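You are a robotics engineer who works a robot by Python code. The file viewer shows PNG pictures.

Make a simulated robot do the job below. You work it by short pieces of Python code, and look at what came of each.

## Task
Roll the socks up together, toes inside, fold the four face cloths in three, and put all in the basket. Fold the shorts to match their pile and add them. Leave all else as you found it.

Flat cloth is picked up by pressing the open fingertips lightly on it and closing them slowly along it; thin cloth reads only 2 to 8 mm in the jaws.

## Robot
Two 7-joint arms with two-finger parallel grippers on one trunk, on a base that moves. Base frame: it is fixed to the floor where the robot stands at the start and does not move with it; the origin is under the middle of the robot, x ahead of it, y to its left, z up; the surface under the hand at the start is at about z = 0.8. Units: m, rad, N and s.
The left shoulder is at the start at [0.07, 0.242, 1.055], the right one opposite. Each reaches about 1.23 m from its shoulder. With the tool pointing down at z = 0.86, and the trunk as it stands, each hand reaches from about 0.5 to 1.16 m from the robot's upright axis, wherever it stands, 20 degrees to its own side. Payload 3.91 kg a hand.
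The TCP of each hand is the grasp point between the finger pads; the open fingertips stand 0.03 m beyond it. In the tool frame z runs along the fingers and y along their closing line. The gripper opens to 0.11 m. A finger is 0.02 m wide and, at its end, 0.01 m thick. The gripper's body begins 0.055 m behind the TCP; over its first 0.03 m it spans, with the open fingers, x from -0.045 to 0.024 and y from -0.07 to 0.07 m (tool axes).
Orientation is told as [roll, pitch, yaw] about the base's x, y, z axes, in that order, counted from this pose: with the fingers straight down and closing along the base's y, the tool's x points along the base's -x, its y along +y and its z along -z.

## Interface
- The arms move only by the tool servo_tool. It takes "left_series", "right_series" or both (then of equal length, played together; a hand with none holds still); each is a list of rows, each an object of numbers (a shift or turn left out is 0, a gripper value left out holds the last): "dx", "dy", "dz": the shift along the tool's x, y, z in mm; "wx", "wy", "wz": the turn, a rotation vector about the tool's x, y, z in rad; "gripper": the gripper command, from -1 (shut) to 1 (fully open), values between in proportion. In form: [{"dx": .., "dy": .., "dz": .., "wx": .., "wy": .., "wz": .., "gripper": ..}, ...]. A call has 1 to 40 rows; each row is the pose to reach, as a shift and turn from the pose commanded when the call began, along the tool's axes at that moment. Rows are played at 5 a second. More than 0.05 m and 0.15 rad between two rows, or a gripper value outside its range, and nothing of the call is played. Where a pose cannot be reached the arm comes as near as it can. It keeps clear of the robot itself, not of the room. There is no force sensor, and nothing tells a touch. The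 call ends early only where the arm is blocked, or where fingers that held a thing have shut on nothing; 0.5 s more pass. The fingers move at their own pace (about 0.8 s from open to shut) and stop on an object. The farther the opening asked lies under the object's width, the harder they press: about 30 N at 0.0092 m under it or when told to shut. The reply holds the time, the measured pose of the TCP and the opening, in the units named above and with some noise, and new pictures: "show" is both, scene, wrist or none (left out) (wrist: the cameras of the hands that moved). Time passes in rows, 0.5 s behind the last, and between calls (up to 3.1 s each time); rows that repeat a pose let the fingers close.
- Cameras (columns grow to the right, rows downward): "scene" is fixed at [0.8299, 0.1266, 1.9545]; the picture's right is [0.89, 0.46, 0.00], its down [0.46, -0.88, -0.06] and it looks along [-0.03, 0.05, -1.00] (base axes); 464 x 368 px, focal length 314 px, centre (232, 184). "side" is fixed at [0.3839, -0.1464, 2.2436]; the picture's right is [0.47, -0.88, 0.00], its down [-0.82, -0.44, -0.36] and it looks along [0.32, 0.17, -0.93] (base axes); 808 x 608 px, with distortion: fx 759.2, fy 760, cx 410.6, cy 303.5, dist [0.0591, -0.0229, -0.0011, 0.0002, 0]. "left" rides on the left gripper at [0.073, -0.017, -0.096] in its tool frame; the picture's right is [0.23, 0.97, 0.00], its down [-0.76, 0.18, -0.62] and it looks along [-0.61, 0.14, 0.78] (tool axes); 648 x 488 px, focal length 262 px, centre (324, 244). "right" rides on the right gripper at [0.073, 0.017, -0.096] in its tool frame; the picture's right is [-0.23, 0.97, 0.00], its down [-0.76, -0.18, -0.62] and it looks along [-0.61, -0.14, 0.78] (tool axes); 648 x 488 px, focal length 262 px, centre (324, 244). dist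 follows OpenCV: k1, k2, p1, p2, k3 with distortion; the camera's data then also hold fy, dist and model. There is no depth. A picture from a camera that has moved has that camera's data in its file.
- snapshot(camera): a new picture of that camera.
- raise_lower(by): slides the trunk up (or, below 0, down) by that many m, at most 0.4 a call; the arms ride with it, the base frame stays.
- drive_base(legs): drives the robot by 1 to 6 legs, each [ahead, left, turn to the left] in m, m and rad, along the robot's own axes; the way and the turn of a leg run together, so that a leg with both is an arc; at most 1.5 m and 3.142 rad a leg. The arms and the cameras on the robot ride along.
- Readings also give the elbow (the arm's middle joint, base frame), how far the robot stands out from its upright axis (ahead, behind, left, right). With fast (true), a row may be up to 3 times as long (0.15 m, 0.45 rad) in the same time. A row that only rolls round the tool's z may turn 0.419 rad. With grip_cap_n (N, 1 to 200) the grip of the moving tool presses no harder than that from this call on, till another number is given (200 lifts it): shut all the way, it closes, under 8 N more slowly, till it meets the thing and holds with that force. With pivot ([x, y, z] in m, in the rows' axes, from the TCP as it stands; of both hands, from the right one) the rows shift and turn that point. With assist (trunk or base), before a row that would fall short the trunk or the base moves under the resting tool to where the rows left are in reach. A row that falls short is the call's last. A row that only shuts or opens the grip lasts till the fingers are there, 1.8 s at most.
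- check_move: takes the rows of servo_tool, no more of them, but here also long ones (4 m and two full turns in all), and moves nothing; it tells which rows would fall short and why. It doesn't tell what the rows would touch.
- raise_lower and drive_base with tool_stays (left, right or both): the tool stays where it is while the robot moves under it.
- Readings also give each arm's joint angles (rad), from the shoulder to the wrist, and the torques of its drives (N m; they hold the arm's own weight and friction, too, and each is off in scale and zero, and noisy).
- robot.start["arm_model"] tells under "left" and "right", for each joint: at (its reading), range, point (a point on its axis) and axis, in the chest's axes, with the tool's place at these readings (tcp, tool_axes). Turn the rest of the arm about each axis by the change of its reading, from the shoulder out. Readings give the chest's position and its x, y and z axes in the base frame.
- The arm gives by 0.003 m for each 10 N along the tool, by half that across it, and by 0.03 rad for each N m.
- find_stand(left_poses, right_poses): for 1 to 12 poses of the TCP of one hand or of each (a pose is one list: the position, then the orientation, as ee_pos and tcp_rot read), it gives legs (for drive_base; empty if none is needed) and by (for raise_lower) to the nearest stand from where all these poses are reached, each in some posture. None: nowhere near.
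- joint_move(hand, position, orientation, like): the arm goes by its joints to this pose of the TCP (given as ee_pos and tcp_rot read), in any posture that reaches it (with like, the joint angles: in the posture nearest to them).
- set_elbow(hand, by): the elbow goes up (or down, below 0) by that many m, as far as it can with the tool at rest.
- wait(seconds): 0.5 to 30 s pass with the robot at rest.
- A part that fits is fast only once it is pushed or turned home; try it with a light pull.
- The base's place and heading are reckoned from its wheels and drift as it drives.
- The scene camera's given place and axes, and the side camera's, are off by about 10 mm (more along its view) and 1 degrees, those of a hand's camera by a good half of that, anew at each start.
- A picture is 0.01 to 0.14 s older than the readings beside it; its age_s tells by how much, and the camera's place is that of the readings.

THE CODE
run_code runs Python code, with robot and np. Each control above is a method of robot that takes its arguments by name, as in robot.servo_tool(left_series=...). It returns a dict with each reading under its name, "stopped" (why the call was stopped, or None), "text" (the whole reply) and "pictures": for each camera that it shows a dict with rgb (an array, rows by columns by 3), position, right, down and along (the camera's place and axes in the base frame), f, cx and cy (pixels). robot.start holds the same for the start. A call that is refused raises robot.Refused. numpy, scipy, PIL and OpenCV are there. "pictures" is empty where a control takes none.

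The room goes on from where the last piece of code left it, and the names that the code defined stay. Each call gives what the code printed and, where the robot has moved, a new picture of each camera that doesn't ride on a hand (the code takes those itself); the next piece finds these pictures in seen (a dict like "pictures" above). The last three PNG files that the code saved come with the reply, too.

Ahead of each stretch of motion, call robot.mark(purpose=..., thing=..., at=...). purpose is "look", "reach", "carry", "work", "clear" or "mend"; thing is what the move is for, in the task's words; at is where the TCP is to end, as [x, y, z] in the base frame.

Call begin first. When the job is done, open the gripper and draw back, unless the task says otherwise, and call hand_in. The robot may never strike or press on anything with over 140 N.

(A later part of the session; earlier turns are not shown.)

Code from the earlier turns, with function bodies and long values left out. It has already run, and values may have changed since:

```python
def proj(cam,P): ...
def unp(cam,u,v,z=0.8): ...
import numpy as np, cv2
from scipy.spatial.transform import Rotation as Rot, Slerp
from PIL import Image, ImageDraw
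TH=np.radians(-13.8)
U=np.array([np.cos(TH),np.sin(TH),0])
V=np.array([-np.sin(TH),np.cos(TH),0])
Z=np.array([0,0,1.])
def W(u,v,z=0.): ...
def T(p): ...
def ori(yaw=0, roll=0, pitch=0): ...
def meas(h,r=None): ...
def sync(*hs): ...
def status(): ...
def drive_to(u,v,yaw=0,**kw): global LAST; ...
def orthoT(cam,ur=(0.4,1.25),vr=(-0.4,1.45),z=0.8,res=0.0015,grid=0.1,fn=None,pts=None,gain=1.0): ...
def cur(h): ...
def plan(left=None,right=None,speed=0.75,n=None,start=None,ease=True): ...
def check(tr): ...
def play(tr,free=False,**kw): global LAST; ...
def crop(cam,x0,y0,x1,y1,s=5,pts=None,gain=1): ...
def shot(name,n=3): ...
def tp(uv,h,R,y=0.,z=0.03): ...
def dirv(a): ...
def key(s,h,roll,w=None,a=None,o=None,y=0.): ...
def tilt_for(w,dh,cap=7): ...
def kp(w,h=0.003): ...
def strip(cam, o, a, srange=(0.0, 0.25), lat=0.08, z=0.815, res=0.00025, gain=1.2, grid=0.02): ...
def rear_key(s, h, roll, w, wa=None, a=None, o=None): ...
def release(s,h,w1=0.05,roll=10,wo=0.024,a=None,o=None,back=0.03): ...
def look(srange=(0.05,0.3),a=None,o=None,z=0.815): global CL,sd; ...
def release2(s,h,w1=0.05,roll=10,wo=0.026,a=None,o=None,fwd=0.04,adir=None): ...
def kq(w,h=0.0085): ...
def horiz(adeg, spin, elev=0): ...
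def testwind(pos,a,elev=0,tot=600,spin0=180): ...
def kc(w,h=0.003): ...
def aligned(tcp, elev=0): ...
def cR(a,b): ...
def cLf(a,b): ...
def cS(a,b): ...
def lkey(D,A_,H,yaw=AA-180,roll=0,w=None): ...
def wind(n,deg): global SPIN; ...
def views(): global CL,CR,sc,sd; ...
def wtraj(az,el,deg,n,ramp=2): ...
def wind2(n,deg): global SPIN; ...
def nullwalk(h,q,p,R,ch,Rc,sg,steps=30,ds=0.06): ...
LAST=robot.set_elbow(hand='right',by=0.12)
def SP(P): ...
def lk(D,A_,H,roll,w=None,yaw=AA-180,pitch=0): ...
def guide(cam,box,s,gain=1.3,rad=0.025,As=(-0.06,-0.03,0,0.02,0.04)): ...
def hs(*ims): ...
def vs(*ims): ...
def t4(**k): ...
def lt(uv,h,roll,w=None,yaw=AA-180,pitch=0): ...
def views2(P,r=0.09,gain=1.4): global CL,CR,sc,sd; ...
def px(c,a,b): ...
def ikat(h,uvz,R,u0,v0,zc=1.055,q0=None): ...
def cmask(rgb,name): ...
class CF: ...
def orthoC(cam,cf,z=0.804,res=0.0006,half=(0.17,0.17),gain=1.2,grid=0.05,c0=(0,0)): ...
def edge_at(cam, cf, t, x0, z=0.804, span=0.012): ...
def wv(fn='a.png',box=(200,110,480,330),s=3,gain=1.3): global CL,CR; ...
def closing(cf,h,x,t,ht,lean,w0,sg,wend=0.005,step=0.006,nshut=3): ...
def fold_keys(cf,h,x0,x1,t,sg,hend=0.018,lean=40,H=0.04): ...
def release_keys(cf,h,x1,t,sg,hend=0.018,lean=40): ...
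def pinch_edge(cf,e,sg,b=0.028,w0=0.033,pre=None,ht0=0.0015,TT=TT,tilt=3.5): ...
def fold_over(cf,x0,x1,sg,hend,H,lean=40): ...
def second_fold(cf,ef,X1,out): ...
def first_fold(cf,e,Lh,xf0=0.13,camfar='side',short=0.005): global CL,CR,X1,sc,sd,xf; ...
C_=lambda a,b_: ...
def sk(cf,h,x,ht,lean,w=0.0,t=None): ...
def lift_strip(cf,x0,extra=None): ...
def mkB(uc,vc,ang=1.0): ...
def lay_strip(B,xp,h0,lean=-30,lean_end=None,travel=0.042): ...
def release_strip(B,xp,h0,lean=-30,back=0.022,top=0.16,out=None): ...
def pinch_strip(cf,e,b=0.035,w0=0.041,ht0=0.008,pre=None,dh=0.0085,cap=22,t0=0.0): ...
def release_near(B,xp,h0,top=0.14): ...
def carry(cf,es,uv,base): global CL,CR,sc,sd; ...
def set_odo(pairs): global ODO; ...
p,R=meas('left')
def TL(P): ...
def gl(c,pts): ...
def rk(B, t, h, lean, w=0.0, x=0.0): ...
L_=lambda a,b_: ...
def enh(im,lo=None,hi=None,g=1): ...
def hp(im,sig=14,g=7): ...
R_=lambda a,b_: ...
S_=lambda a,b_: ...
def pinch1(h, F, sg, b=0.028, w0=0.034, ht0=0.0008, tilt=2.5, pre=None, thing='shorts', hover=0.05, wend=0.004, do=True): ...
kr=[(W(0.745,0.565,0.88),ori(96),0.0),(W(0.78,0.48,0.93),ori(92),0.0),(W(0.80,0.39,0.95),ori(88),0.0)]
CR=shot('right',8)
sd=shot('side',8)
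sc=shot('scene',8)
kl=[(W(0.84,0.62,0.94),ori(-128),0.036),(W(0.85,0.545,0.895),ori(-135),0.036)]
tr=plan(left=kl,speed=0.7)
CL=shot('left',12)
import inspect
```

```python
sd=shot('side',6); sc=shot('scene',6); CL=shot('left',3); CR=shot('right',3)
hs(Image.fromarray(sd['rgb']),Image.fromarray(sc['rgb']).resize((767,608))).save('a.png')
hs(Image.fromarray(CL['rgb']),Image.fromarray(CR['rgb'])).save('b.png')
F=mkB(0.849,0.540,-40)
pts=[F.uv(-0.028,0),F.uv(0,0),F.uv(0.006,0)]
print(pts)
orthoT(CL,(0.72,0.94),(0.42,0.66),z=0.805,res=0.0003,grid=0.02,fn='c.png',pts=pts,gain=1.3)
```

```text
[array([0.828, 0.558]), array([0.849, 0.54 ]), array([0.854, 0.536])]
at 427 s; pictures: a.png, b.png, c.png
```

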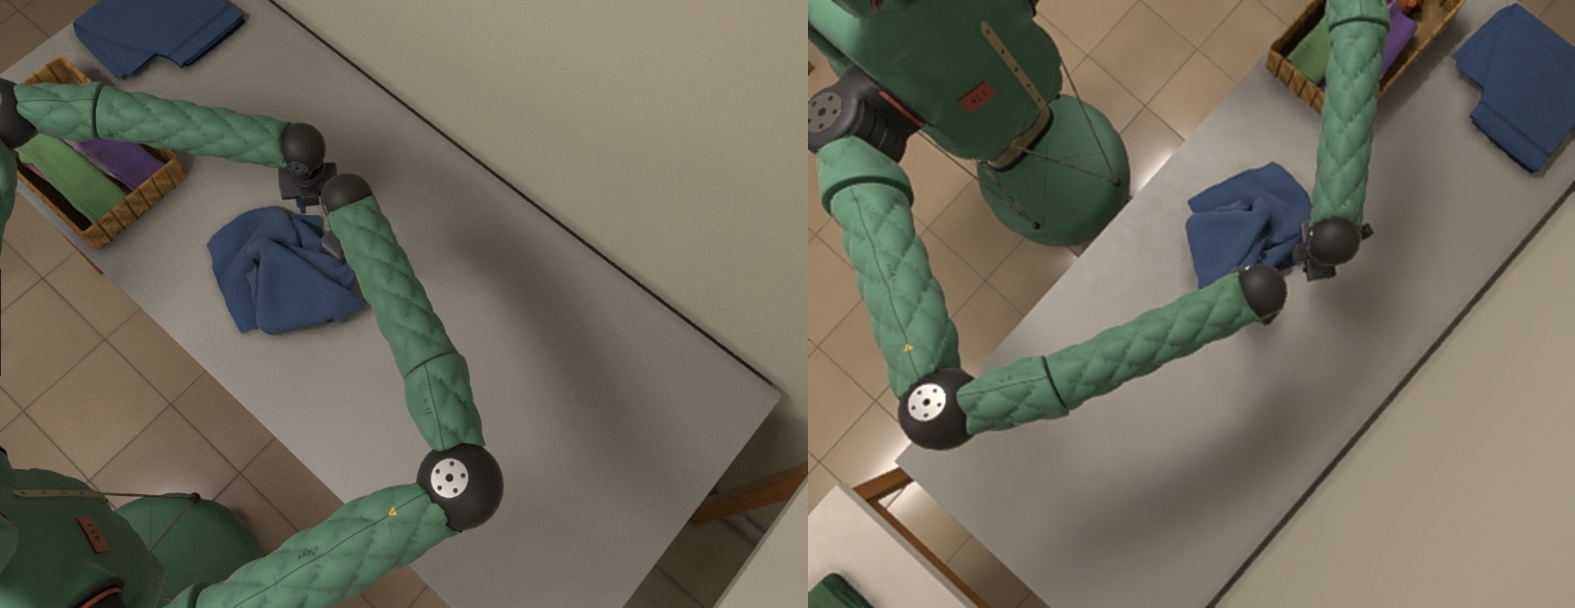

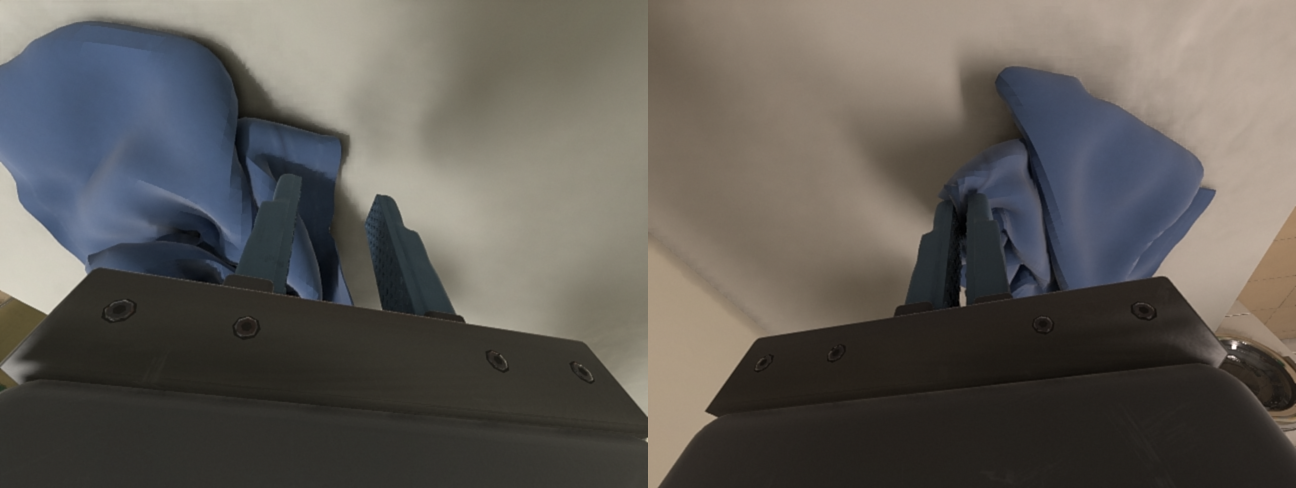

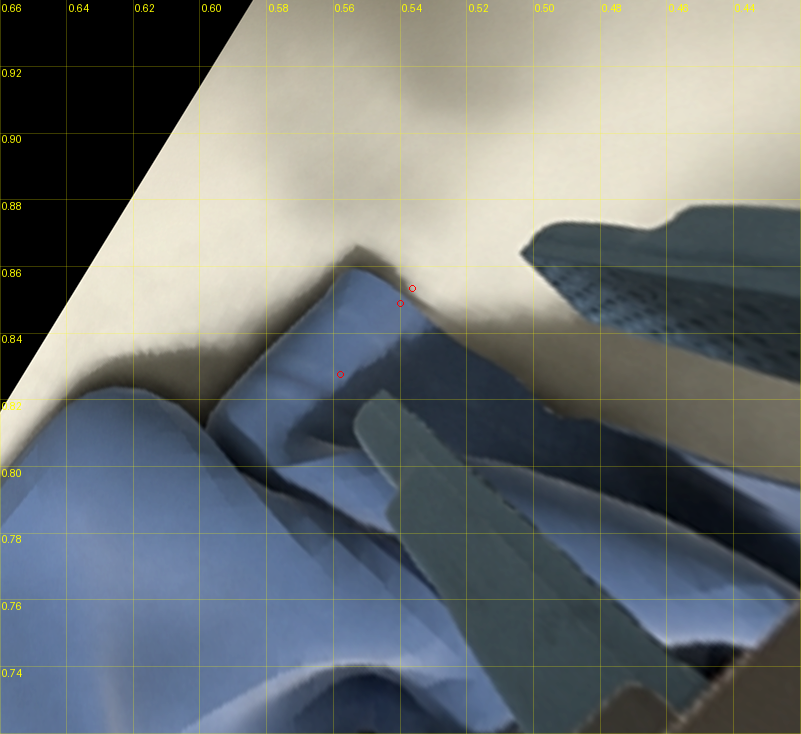

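```python
F=mkB(0.848,0.5405,-40)
cl=pinch1('left',F,-1,b=0.028,w0=0.035,ht0=0.003,tilt=6.5,hover=0.03,wend=0.006)
status()
views2(meas('left')[0]-0.02*Z,r=0.1)
```

```text
pinch left 0.0027 1.1 1.136
left T [0.831 0.555 0.834] err mm [-0.1  0.8  1.1] rot err [-0.001  0.003 -0.003] w 0.0027 q [ 1.77  0.65 -1.9   1.64  1.75 -1.45 -1.26]
right T [0.799 0.391 0.95 ] err mm [-0.5  0.9 -0.4] rot err [-0.002  0.006 -0.002] w 0.0062 q [ 1.88  0.42 -1.82  1.63  1.84 -1.44 -0.44]
clock 429.4 stopped None chest [0.011 0.434 1.057]
at 429 s; pictures: scene, side, a.png, b.png
```

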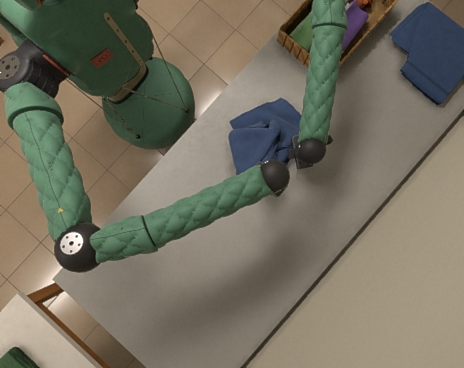

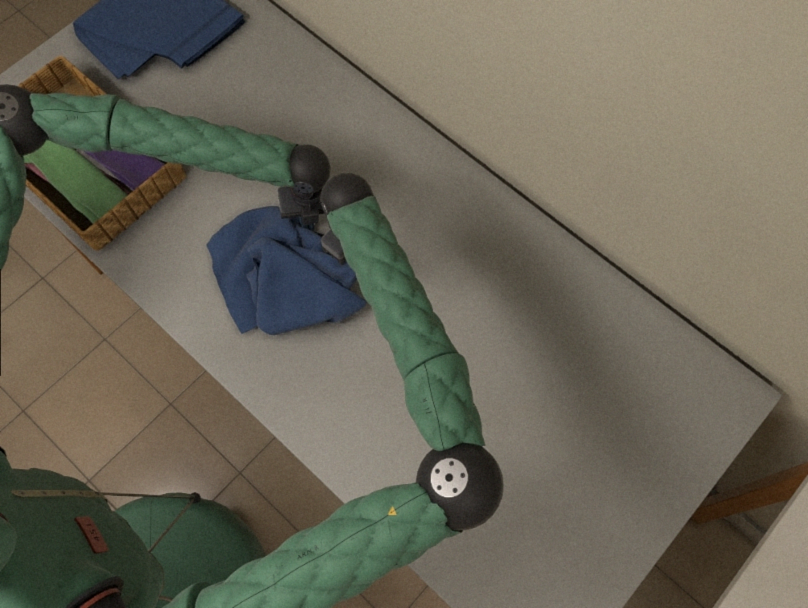

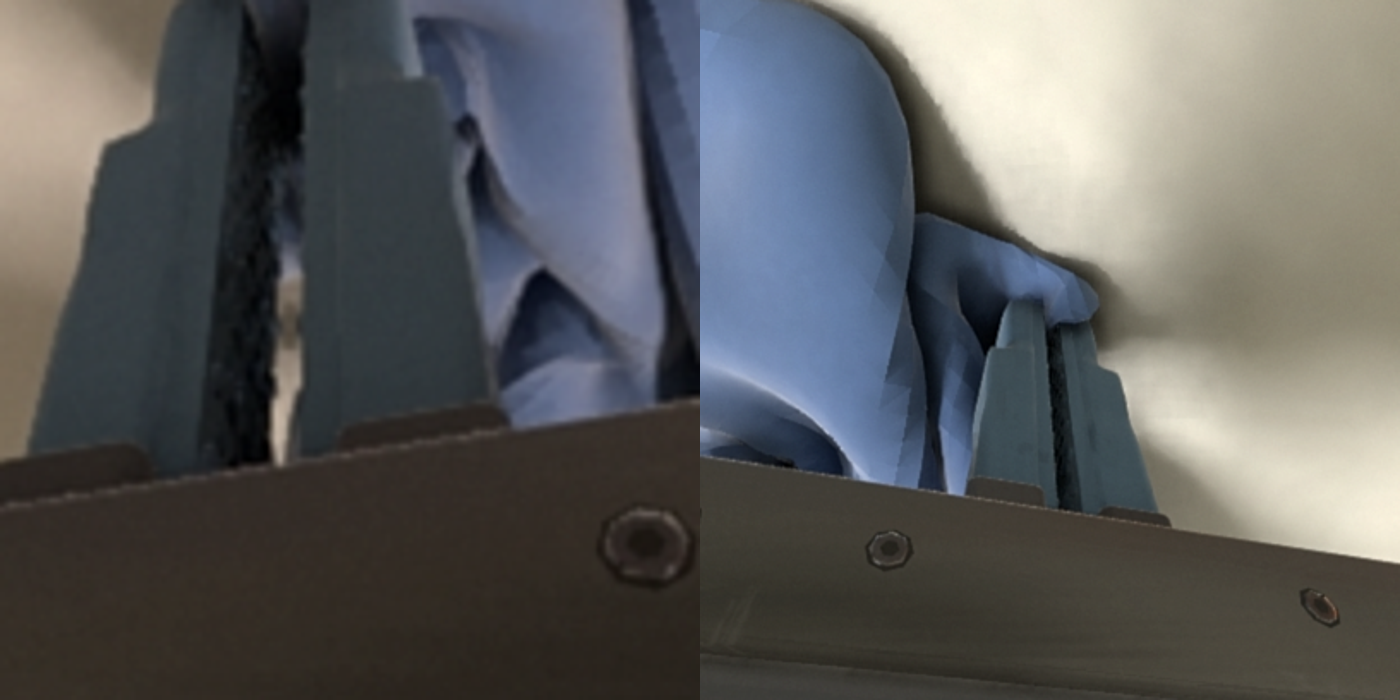

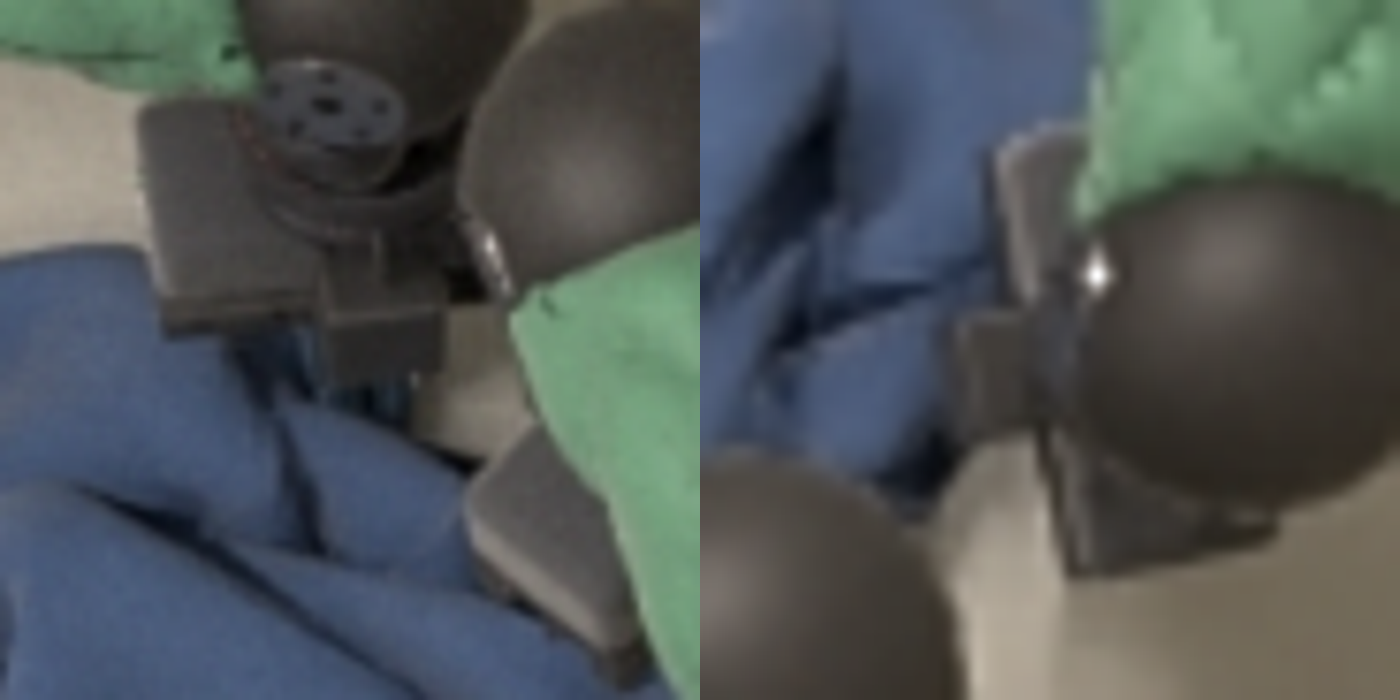

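```python
robot.mark(purpose='work',thing='shorts',at=W(0.85,0.58,0.98).tolist())
tr=plan(left=[(W(0.835,0.555,0.88),ori(-124),0),(W(0.85,0.575,0.98),ori(-105),0)],right=[(W(0.81,0.385,0.97),ori(88),0),(W(0.83,0.37,1.0),ori(87),0)],speed=0.55)
print(len(tr['left']))
play(tr); status()
CL=shot('left',3);CR=shot('right',3)
hs(Image.fromarray(CL['rgb']),Image.fromarray(CR['rgb'])).save('b.png')
```

```text
6
left T [0.85  0.576 0.98 ] err mm [0.1 0.8 0.2] rot err [ 0.005 -0.001  0.001] w 0.0027 q [ 1.93  0.7  -1.86  1.63  1.83 -1.51 -0.87]
right T [0.83 0.37 1.  ] err mm [-0.1  0.5  0. ] rot err [ 0.002 -0.001  0.   ] w 0.0062 q [ 1.92  0.42 -1.79  1.54  1.88 -1.5  -0.51]
clock 431.2 stopped None chest [0.012 0.434 1.055]
at 432 s; pictures: scene, side, b.png
```

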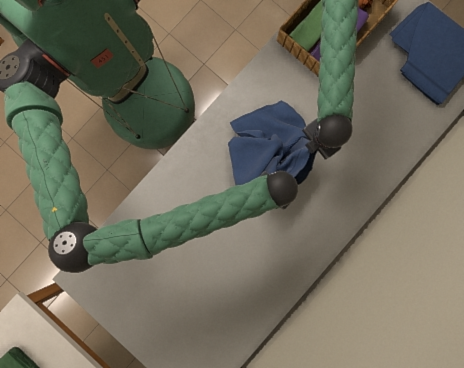

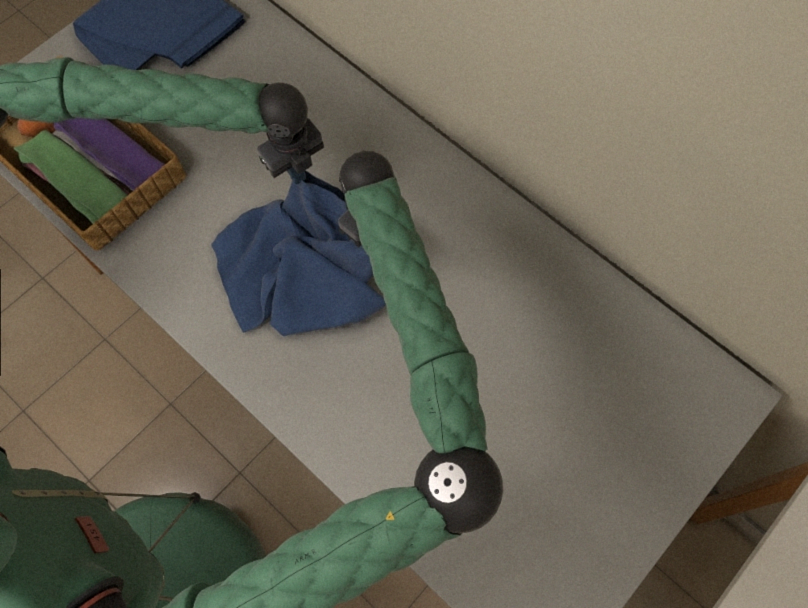

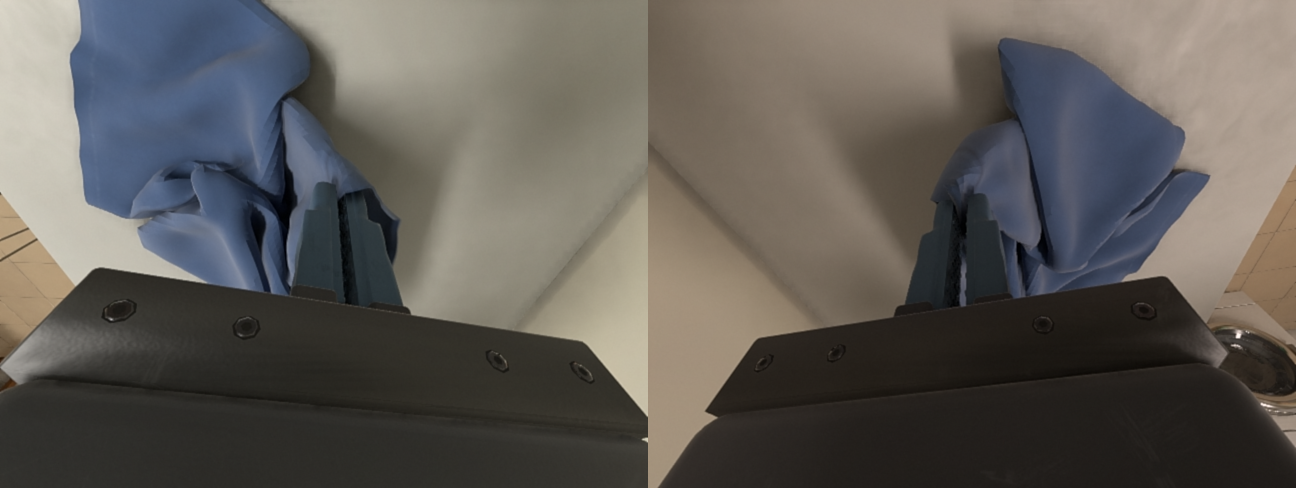

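```python
sd=shot('side',6); sc=shot('scene',6)
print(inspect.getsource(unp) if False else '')
o1=orthoT(sd,(0.35,1.35),(-0.45,1.45),res=0.0013,gain=1.3)
o2=orthoT(sc,(0.35,1.35),(-0.45,1.45),res=0.0013,gain=1.2)
o1.save('a.png'); o2.save('b.png')
print(LAST['robot x, y, heading'],TH,U,V)
```

```text
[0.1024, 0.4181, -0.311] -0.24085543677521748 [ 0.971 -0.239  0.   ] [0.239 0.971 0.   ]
at 432 s; pictures: a.png, b.png
```

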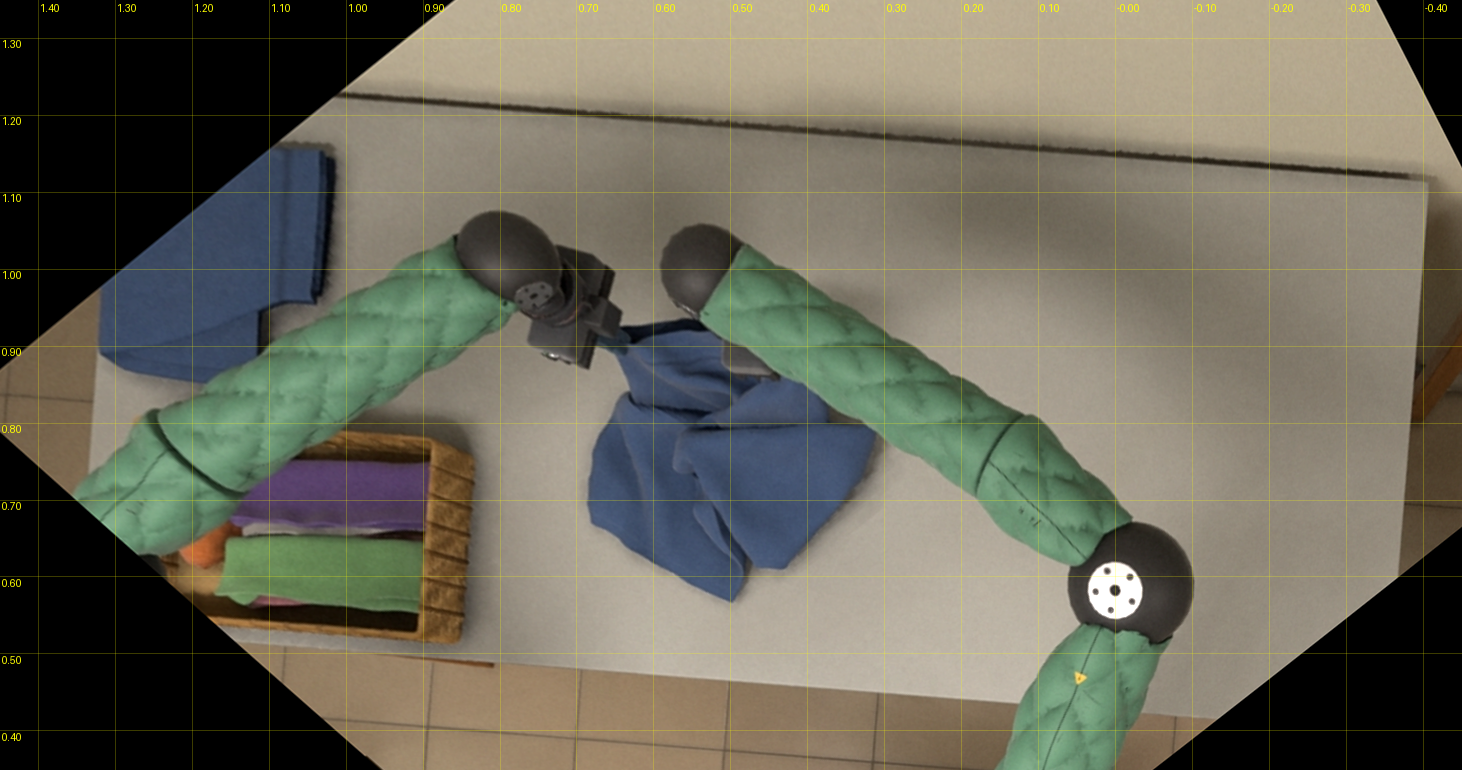

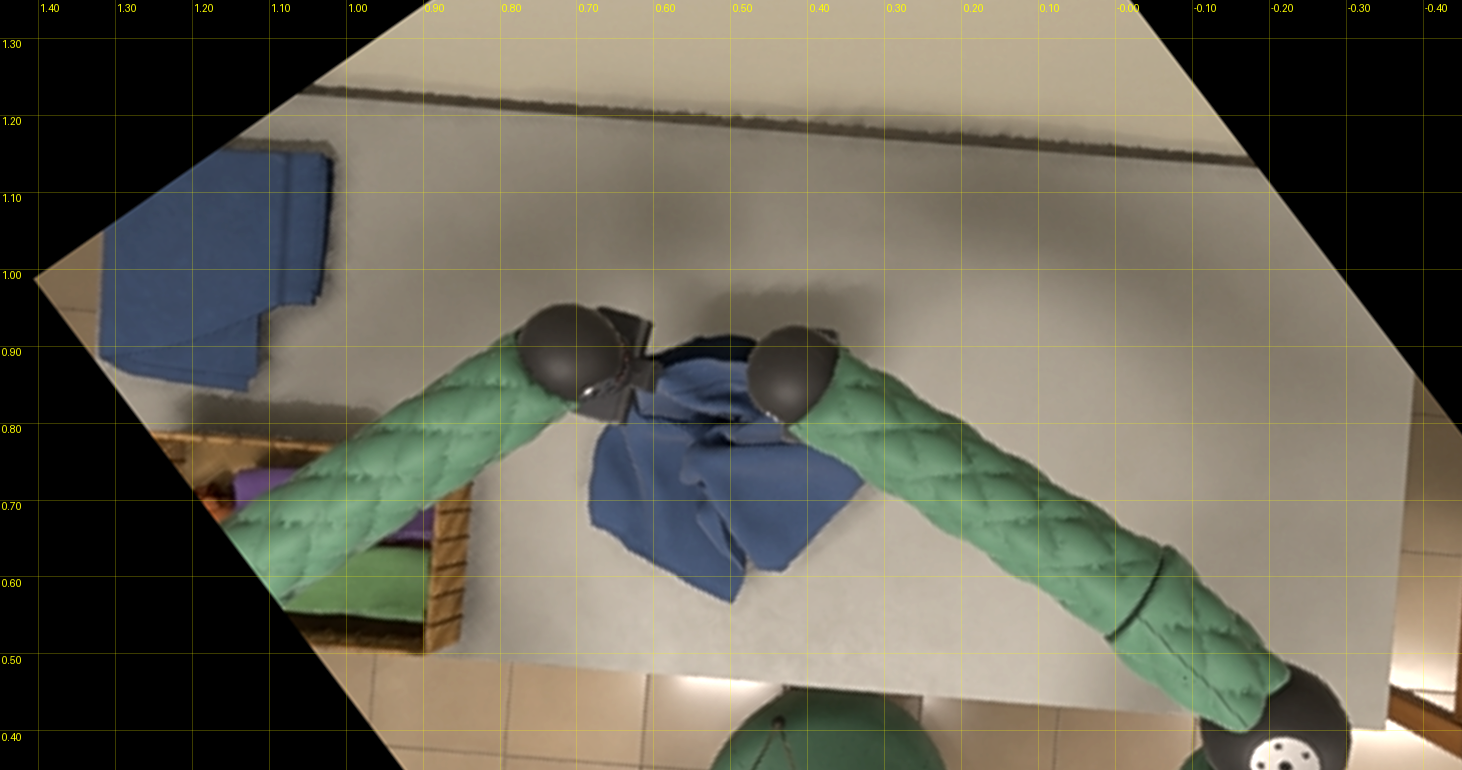

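```python
GA=W(*dirv(-4)[:2],0)-W(0,0,0); GB=W(*dirv(86)[:2],0)-W(0,0,0); G0=W(0,0.43,0)
def G(a,b,z=0): return G0+a*GA+b*GB+z*Z
def Gi(p): q=np.array(p)-G0; return np.array([q@GA,q@GB,q[2]])
def Rg(yaw,fw=0,lf=0):  # yaw in G; tips leaning forward by fw, and to the left by lf
    return Rot.from_rotvec(np.radians(lf)*GA).as_matrix()@Rot.from_rotvec(-np.radians(fw)*GB).as_matrix()@ori(yaw-4)
print(GA,GB,G0,Gi(meas('left')[0]),Gi(meas('right')[0]))
print(Rg(-90,30)[:,2]@GA, Rg(-90,0,30)[:,2]@GB)
tr=plan(left=[(G(0.88,0.18,1.18),Rg(-90,15),0)],right=[(G(0.88,-0.12,1.18),Rg(90,15),0)],speed=0.6)
print(len(tr['left'])); check(tr)
```

```text
[ 0.952 -0.306  0.   ] [0.306 0.952 0.   ] [0.103 0.418 0.   ] [0.838 0.205 0.98 ] [ 0.832 -0.001  1.   ]
0.49999999999999994 0.5
8
every row is in reach
at 432 s; pictures: scene, side
```

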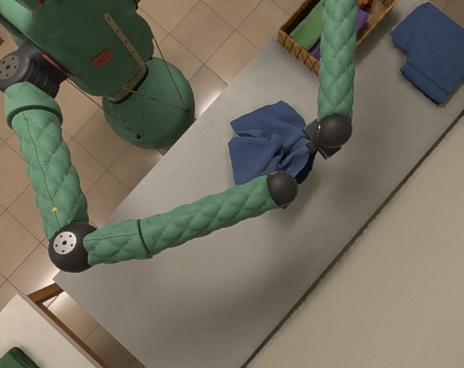

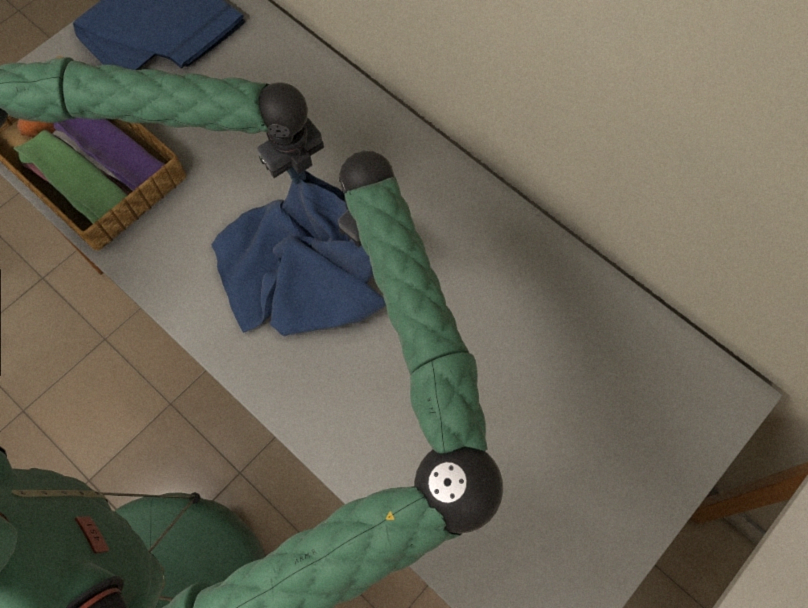

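```python
robot.mark(purpose='work',thing='shorts',at=G(0.88,0.16,1.39).tolist())
tr=plan(left=[(G(0.88,0.165,1.19),Rg(-90,15),0)],right=[(G(0.88,-0.135,1.19),Rg(90,15),0)],speed=0.6)
ok=play(tr); status()
if ok and min(LAST['left_gripper_width'],LAST['right_gripper_width'])>0.0015:
    LAST=robot.raise_lower(by=0.2); sync(); status()
CL=shot('left',3);CR=shot('right',3)
hs(Image.fromarray(CL['rgb']),Image.fromarray(CR['rgb'])).save('b.png')
```

```text
STOPPED clock: 433.5
left_ee_pos: [0.9895, 0.3061, 1.191]
left_tcp_rot: [0.262, 0.005, -1.88]
left_gripper_width: 0.0027
left_joint angles: [2.112, 0.593, -1.766, 1.478, 1.794, -1.553, -0.712]
left_joint torques: [49.81, -7.0, 19.71, -9.67, -0.52, -0.01, 0.07]
left_elbow: [0.712, 0.767, 1.291]
right_ee_pos: [0.898, 0.0203, 1.1904]
right_tcp_rot: [-0.258, 0.002, 1.257]
right_gripper_width: 0.0
right_joint angles: [2.101, 0.565, -1.751, 1.471, 1.791, -1.559, -0.684]
right_joint torques: [48.62, -6.05, 15.09, -3.96, -0.61, -0.04, -0.09]
right_elbow: [0.412, -0.204, 1.291]
left joints allow a turn about the tool's z of: [2.269, -4.014]
right joints allow a turn about the tool's z of: [3.84, -2.269]
trunk travel left (down, up): [-0.501, 0.439]
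robot x, y, heading: [0.1024, 0.4181, -0.311]
stands out: [0.92, 0.27, 0.61, 0.59]
chest position: [0.1133, 0.4174, 1.0551]
chest axes: [[0.9527, -0.3038, -0.0104], [0.3038, 0.9527, 0.0002], [0.0099, -0.0033, 0.9999]]
stopped in row 8 (right hand): the held thing left the tool; the commanded pose is now the measured one
left T [0.888 0.533 1.191] err mm [0. 0. 0.] rot err [0. 0. 0.] w 0.0027 q [ 2.11  0.59 -1.77  1.48  1.79 -1.55 -0.71]
right T [0.867 0.234 1.19 ] err mm [0. 0. 0.] rot err [0. 0. 0.] w 0.0 q [ 2.1   0.56 -1.75  1.47  1.79 -1.56 -0.68]
clock 433.5 stopped stopped in row 8 (right hand): the held thing left the tool; the commanded pose is now the measured one chest [0.01  0.432 1.055]
at 434 s; pictures: scene, side, b.png
```

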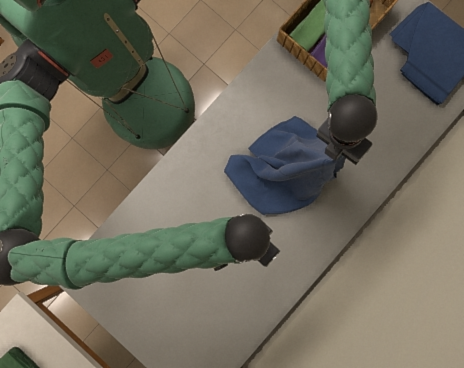

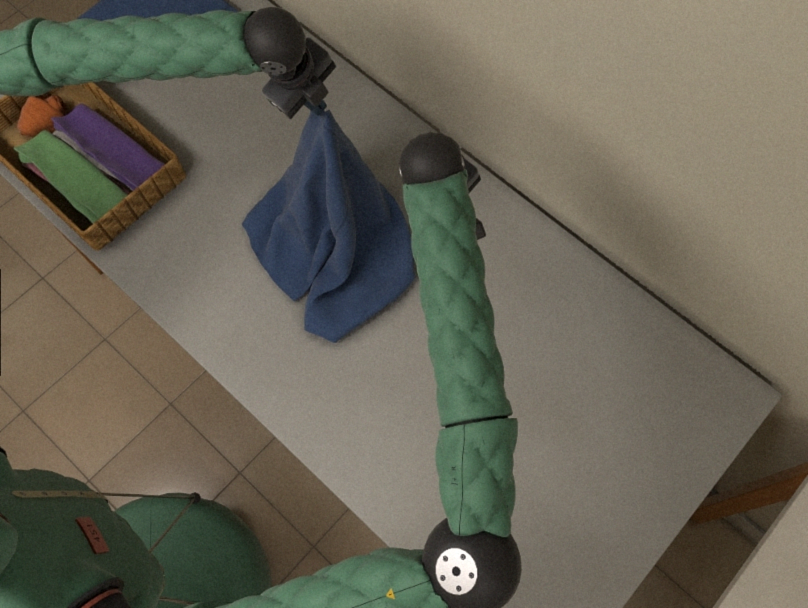

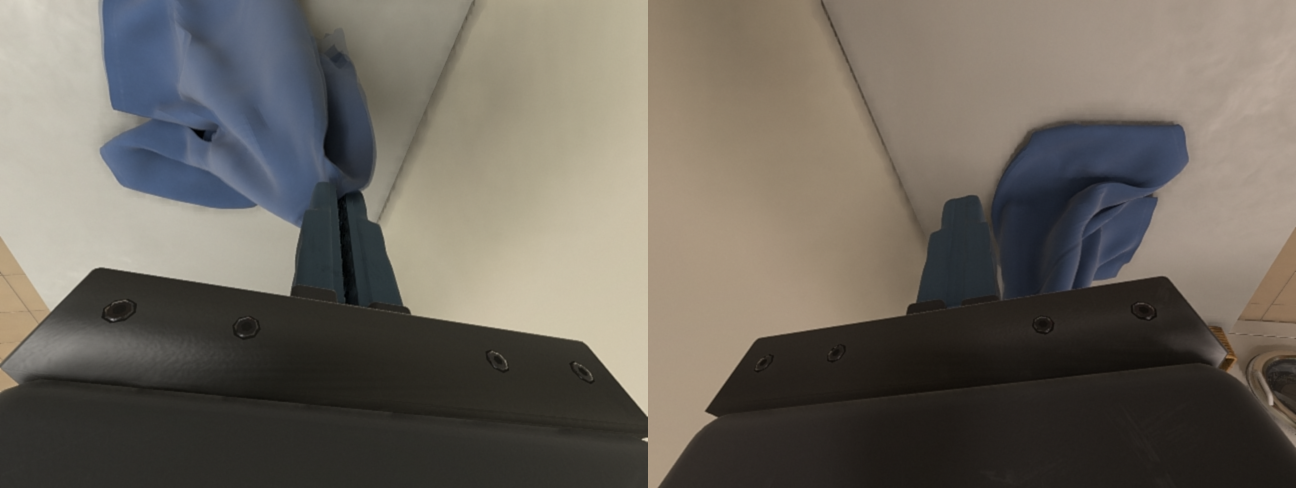

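```python
sd=shot('side',8); sc=shot('scene',8); CL=shot('left',5);CR=shot('right',5)
hs(crop(sd,220,90,440,360,3.5,gain=1.9),crop(sc,210,100,380,230,5.5,gain=1.6)).save('a.png')
crop(CL,80,0,420,240,4,gain=1.5).save('b.png'); crop(CR,320,100,570,310,4,gain=1.8).save('c.png')
```

```text
Traceback (most recent call last):
  File "code159", line 3, in <module>
    hs(crop(sd,220,90,440,360,3.5,gain=1.9),crop(sc,210,100,380,230,5.5,gain=1.6)).save('a.png')
       ~~~~^^^^^^^^^^^^^^^^^^^^^^^^^^^^^^^^
  File "code9", line 3, in crop
    im=Image.fromarray(np.clip(cam['rgb'][y0:y1,x0:x1].astype(float)*gain,0,255).astype(np.uint8)).resize(((x1-x0)*s,(y1-y0)*s),Image.BICUBIC); d=ImageDraw.Draw(im)
TypeError: 'float' object cannot be interpreted as an integer
at 437 s; pictures: none, as the robot has not moved
```

```python
hs(crop(sd,220,90,440,360,3,gain=1.9),crop(sc,210,100,380,230,5,gain=1.6)).save('a.png')
crop(CL,80,0,420,240,4,gain=1.5).save('b.png'); crop(CR,320,100,570,310,4,gain=1.8).save('c.png')
```

```text
at 437 s; pictures: a.png, b.png, c.png
```

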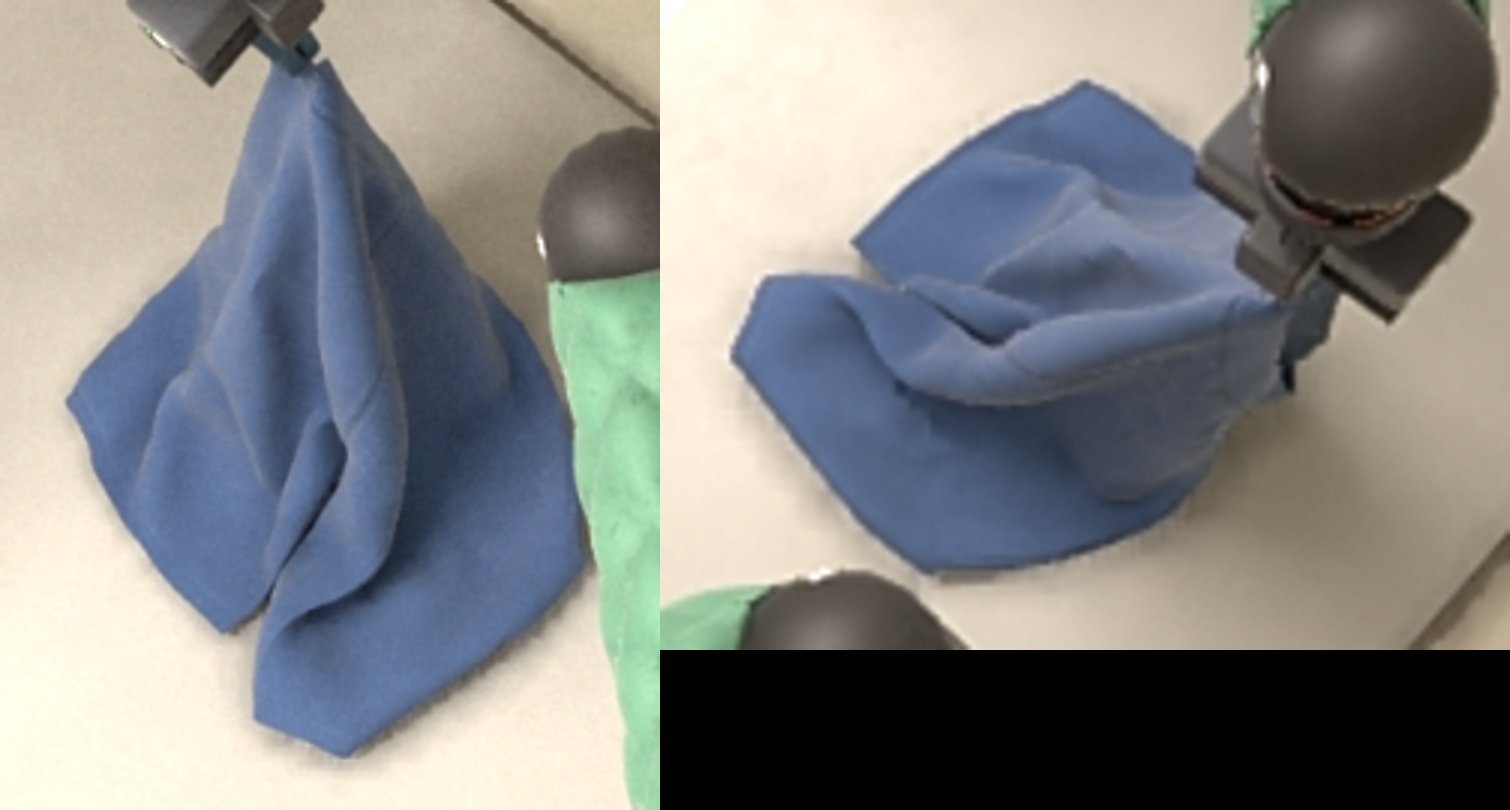

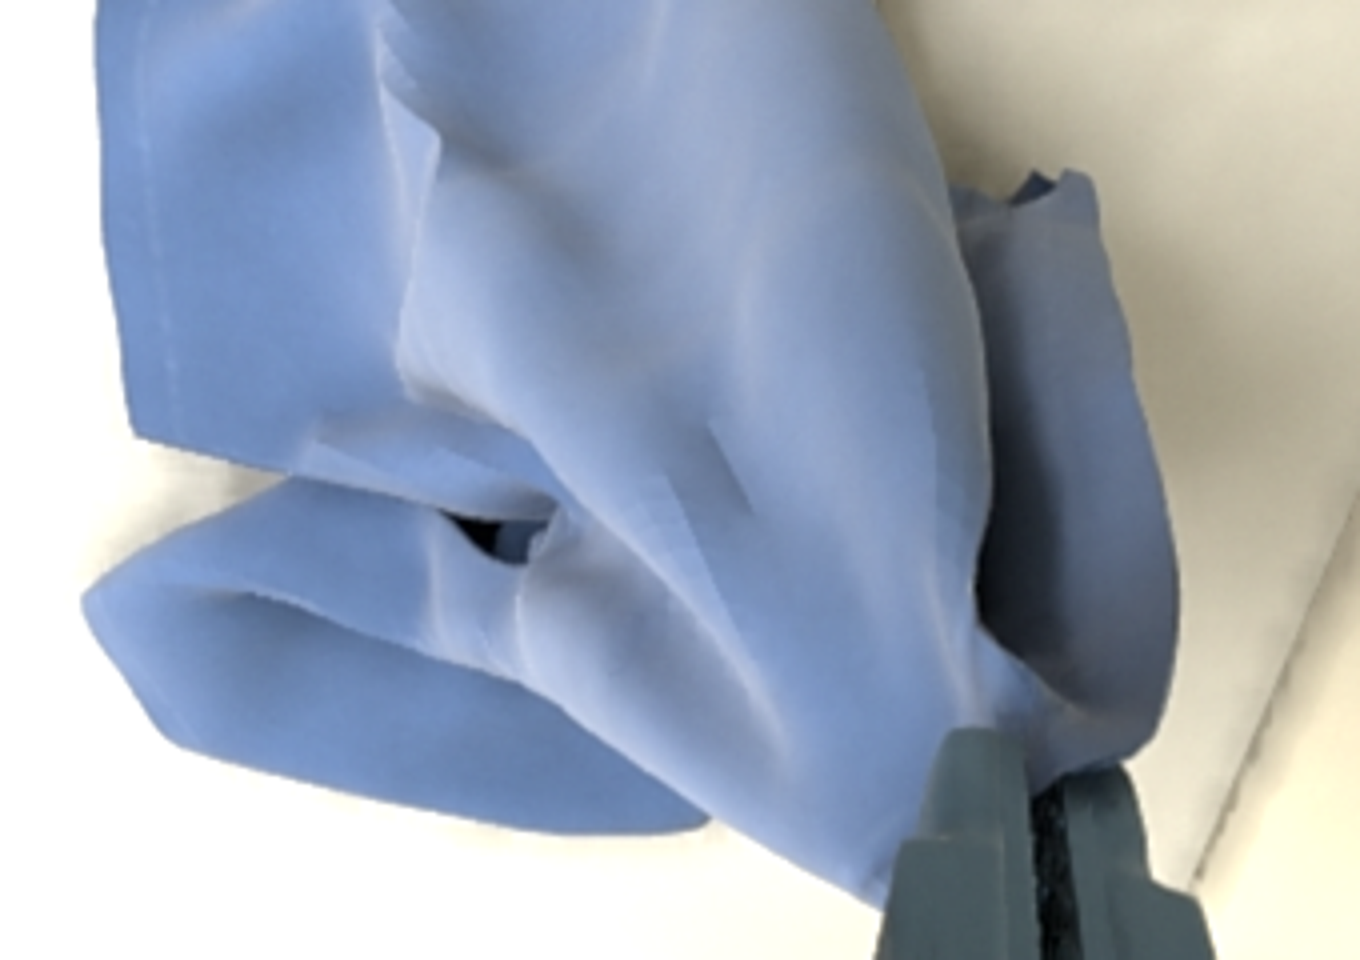

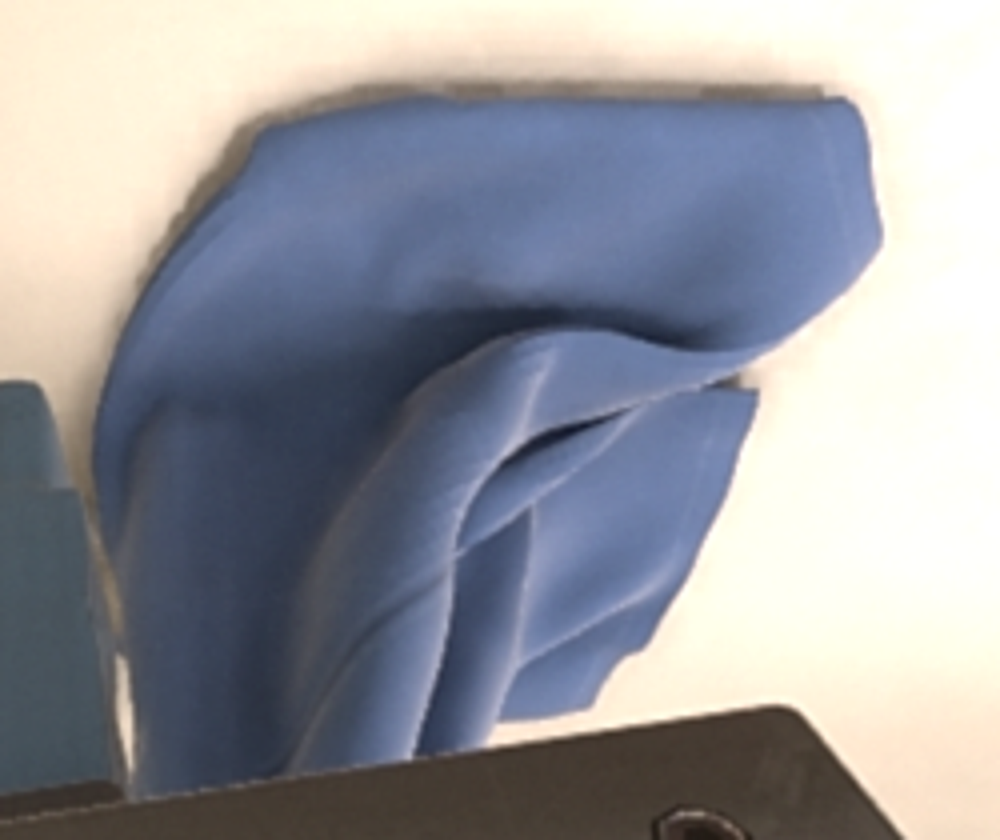

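```python
for z in (0.8,0.84,0.88,0.92,0.96,1.0):
    P=unp(CL,(348.5,43.5),z)
    print(z,Gi(P).round(3),T(P).round(3),'scene',proj(sc,P).round(1),'side',proj(sd,P).round(1),'R',proj(CR,P).round(1))
p,R=meas('left'); tip=p+0.03*R[:,2]; print('tip',Gi(tip),proj(sc,tip),proj(sd,tip))
crop(sc,300,130,370,200,14,gain=2.2).save('a.png')
crop(CL,280,0,420,230,5,gain=1.5).save('b.png')
crop(sd,270,90,440,280,6,gain=2.6).save('c.png')
```

```text
Traceback (most recent call last):
  File "code161", line 3, in <module>
    P=unp(CL,(348.5,43.5),z)
  File "code2", line 16, in unp
    d=ray(cam,u,v); return cam['position']+d*(z-cam['position'][2])/d[2]
  File "code2", line 11, in ray
    x=(u-cam['cx'])/cam['f']; y=(v-cam['cy'])/cam.get('fy',cam['f'])
       ~^~~~~~~~~~
TypeError: unsupported operand type(s) for -: 'tuple' and 'float'
at 437 s; pictures: none, as the robot has not moved
```

```python
for z in (0.8,0.84,0.88,0.92,0.96,1.0):
    P=unp(CL,348.5,43.5,z)
    print(z,Gi(P).round(3),T(P).round(3),'scene',proj(sc,P).round(1),'side',proj(sd,P).round(1),'R',proj(CR,P).round(1))
p,R=meas('left'); tip=p+0.03*R[:,2]; print('tip',Gi(tip),proj(sc,tip),proj(sd,tip))
crop(sc,300,130,370,200,14,gain=2.2).save('a.png')
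crop(CL,280,0,420,230,5,gain=1.5).save('b.png')
crop(sd,270,90,440,280,6,gain=2.6).save('c.png')
```

```text
0.8 [0.999 0.227 0.8  ] [1.013 0.587 0.8  ] scene [340.4 175.7] side [350.9 157.4] R [348.1 256.2]
0.84 [0.986 0.227 0.84 ] [0.999 0.588 0.84 ] scene [341.3 172.3] side [345.1 151.2] R [350.8 267.5]
0.88 [0.972 0.227 0.88 ] [0.985 0.589 0.88 ] scene [342.2 168.5] side [339.  144.7] R [353.8 280. ]
0.92 [0.958 0.228 0.92 ] [0.971 0.59  0.92 ] scene [343.2 164.5] side [332.6 137.9] R [357.2 294. ]
0.96 [0.944 0.228 0.96 ] [0.957 0.591 0.96 ] scene [344.3 160.1] side [325.8 130.7] R [361.1 309.8]
1.0 [0.93  0.228 1.   ] [0.944 0.593 1.   ] scene [345.5 155.4] side [318.7 123. ] R [365.4 327.7]
tip [0.886 0.165 1.162] [339.074 153.622] [317.334 103.74 ]
at 437 s; pictures: a.png, b.png, c.png
```

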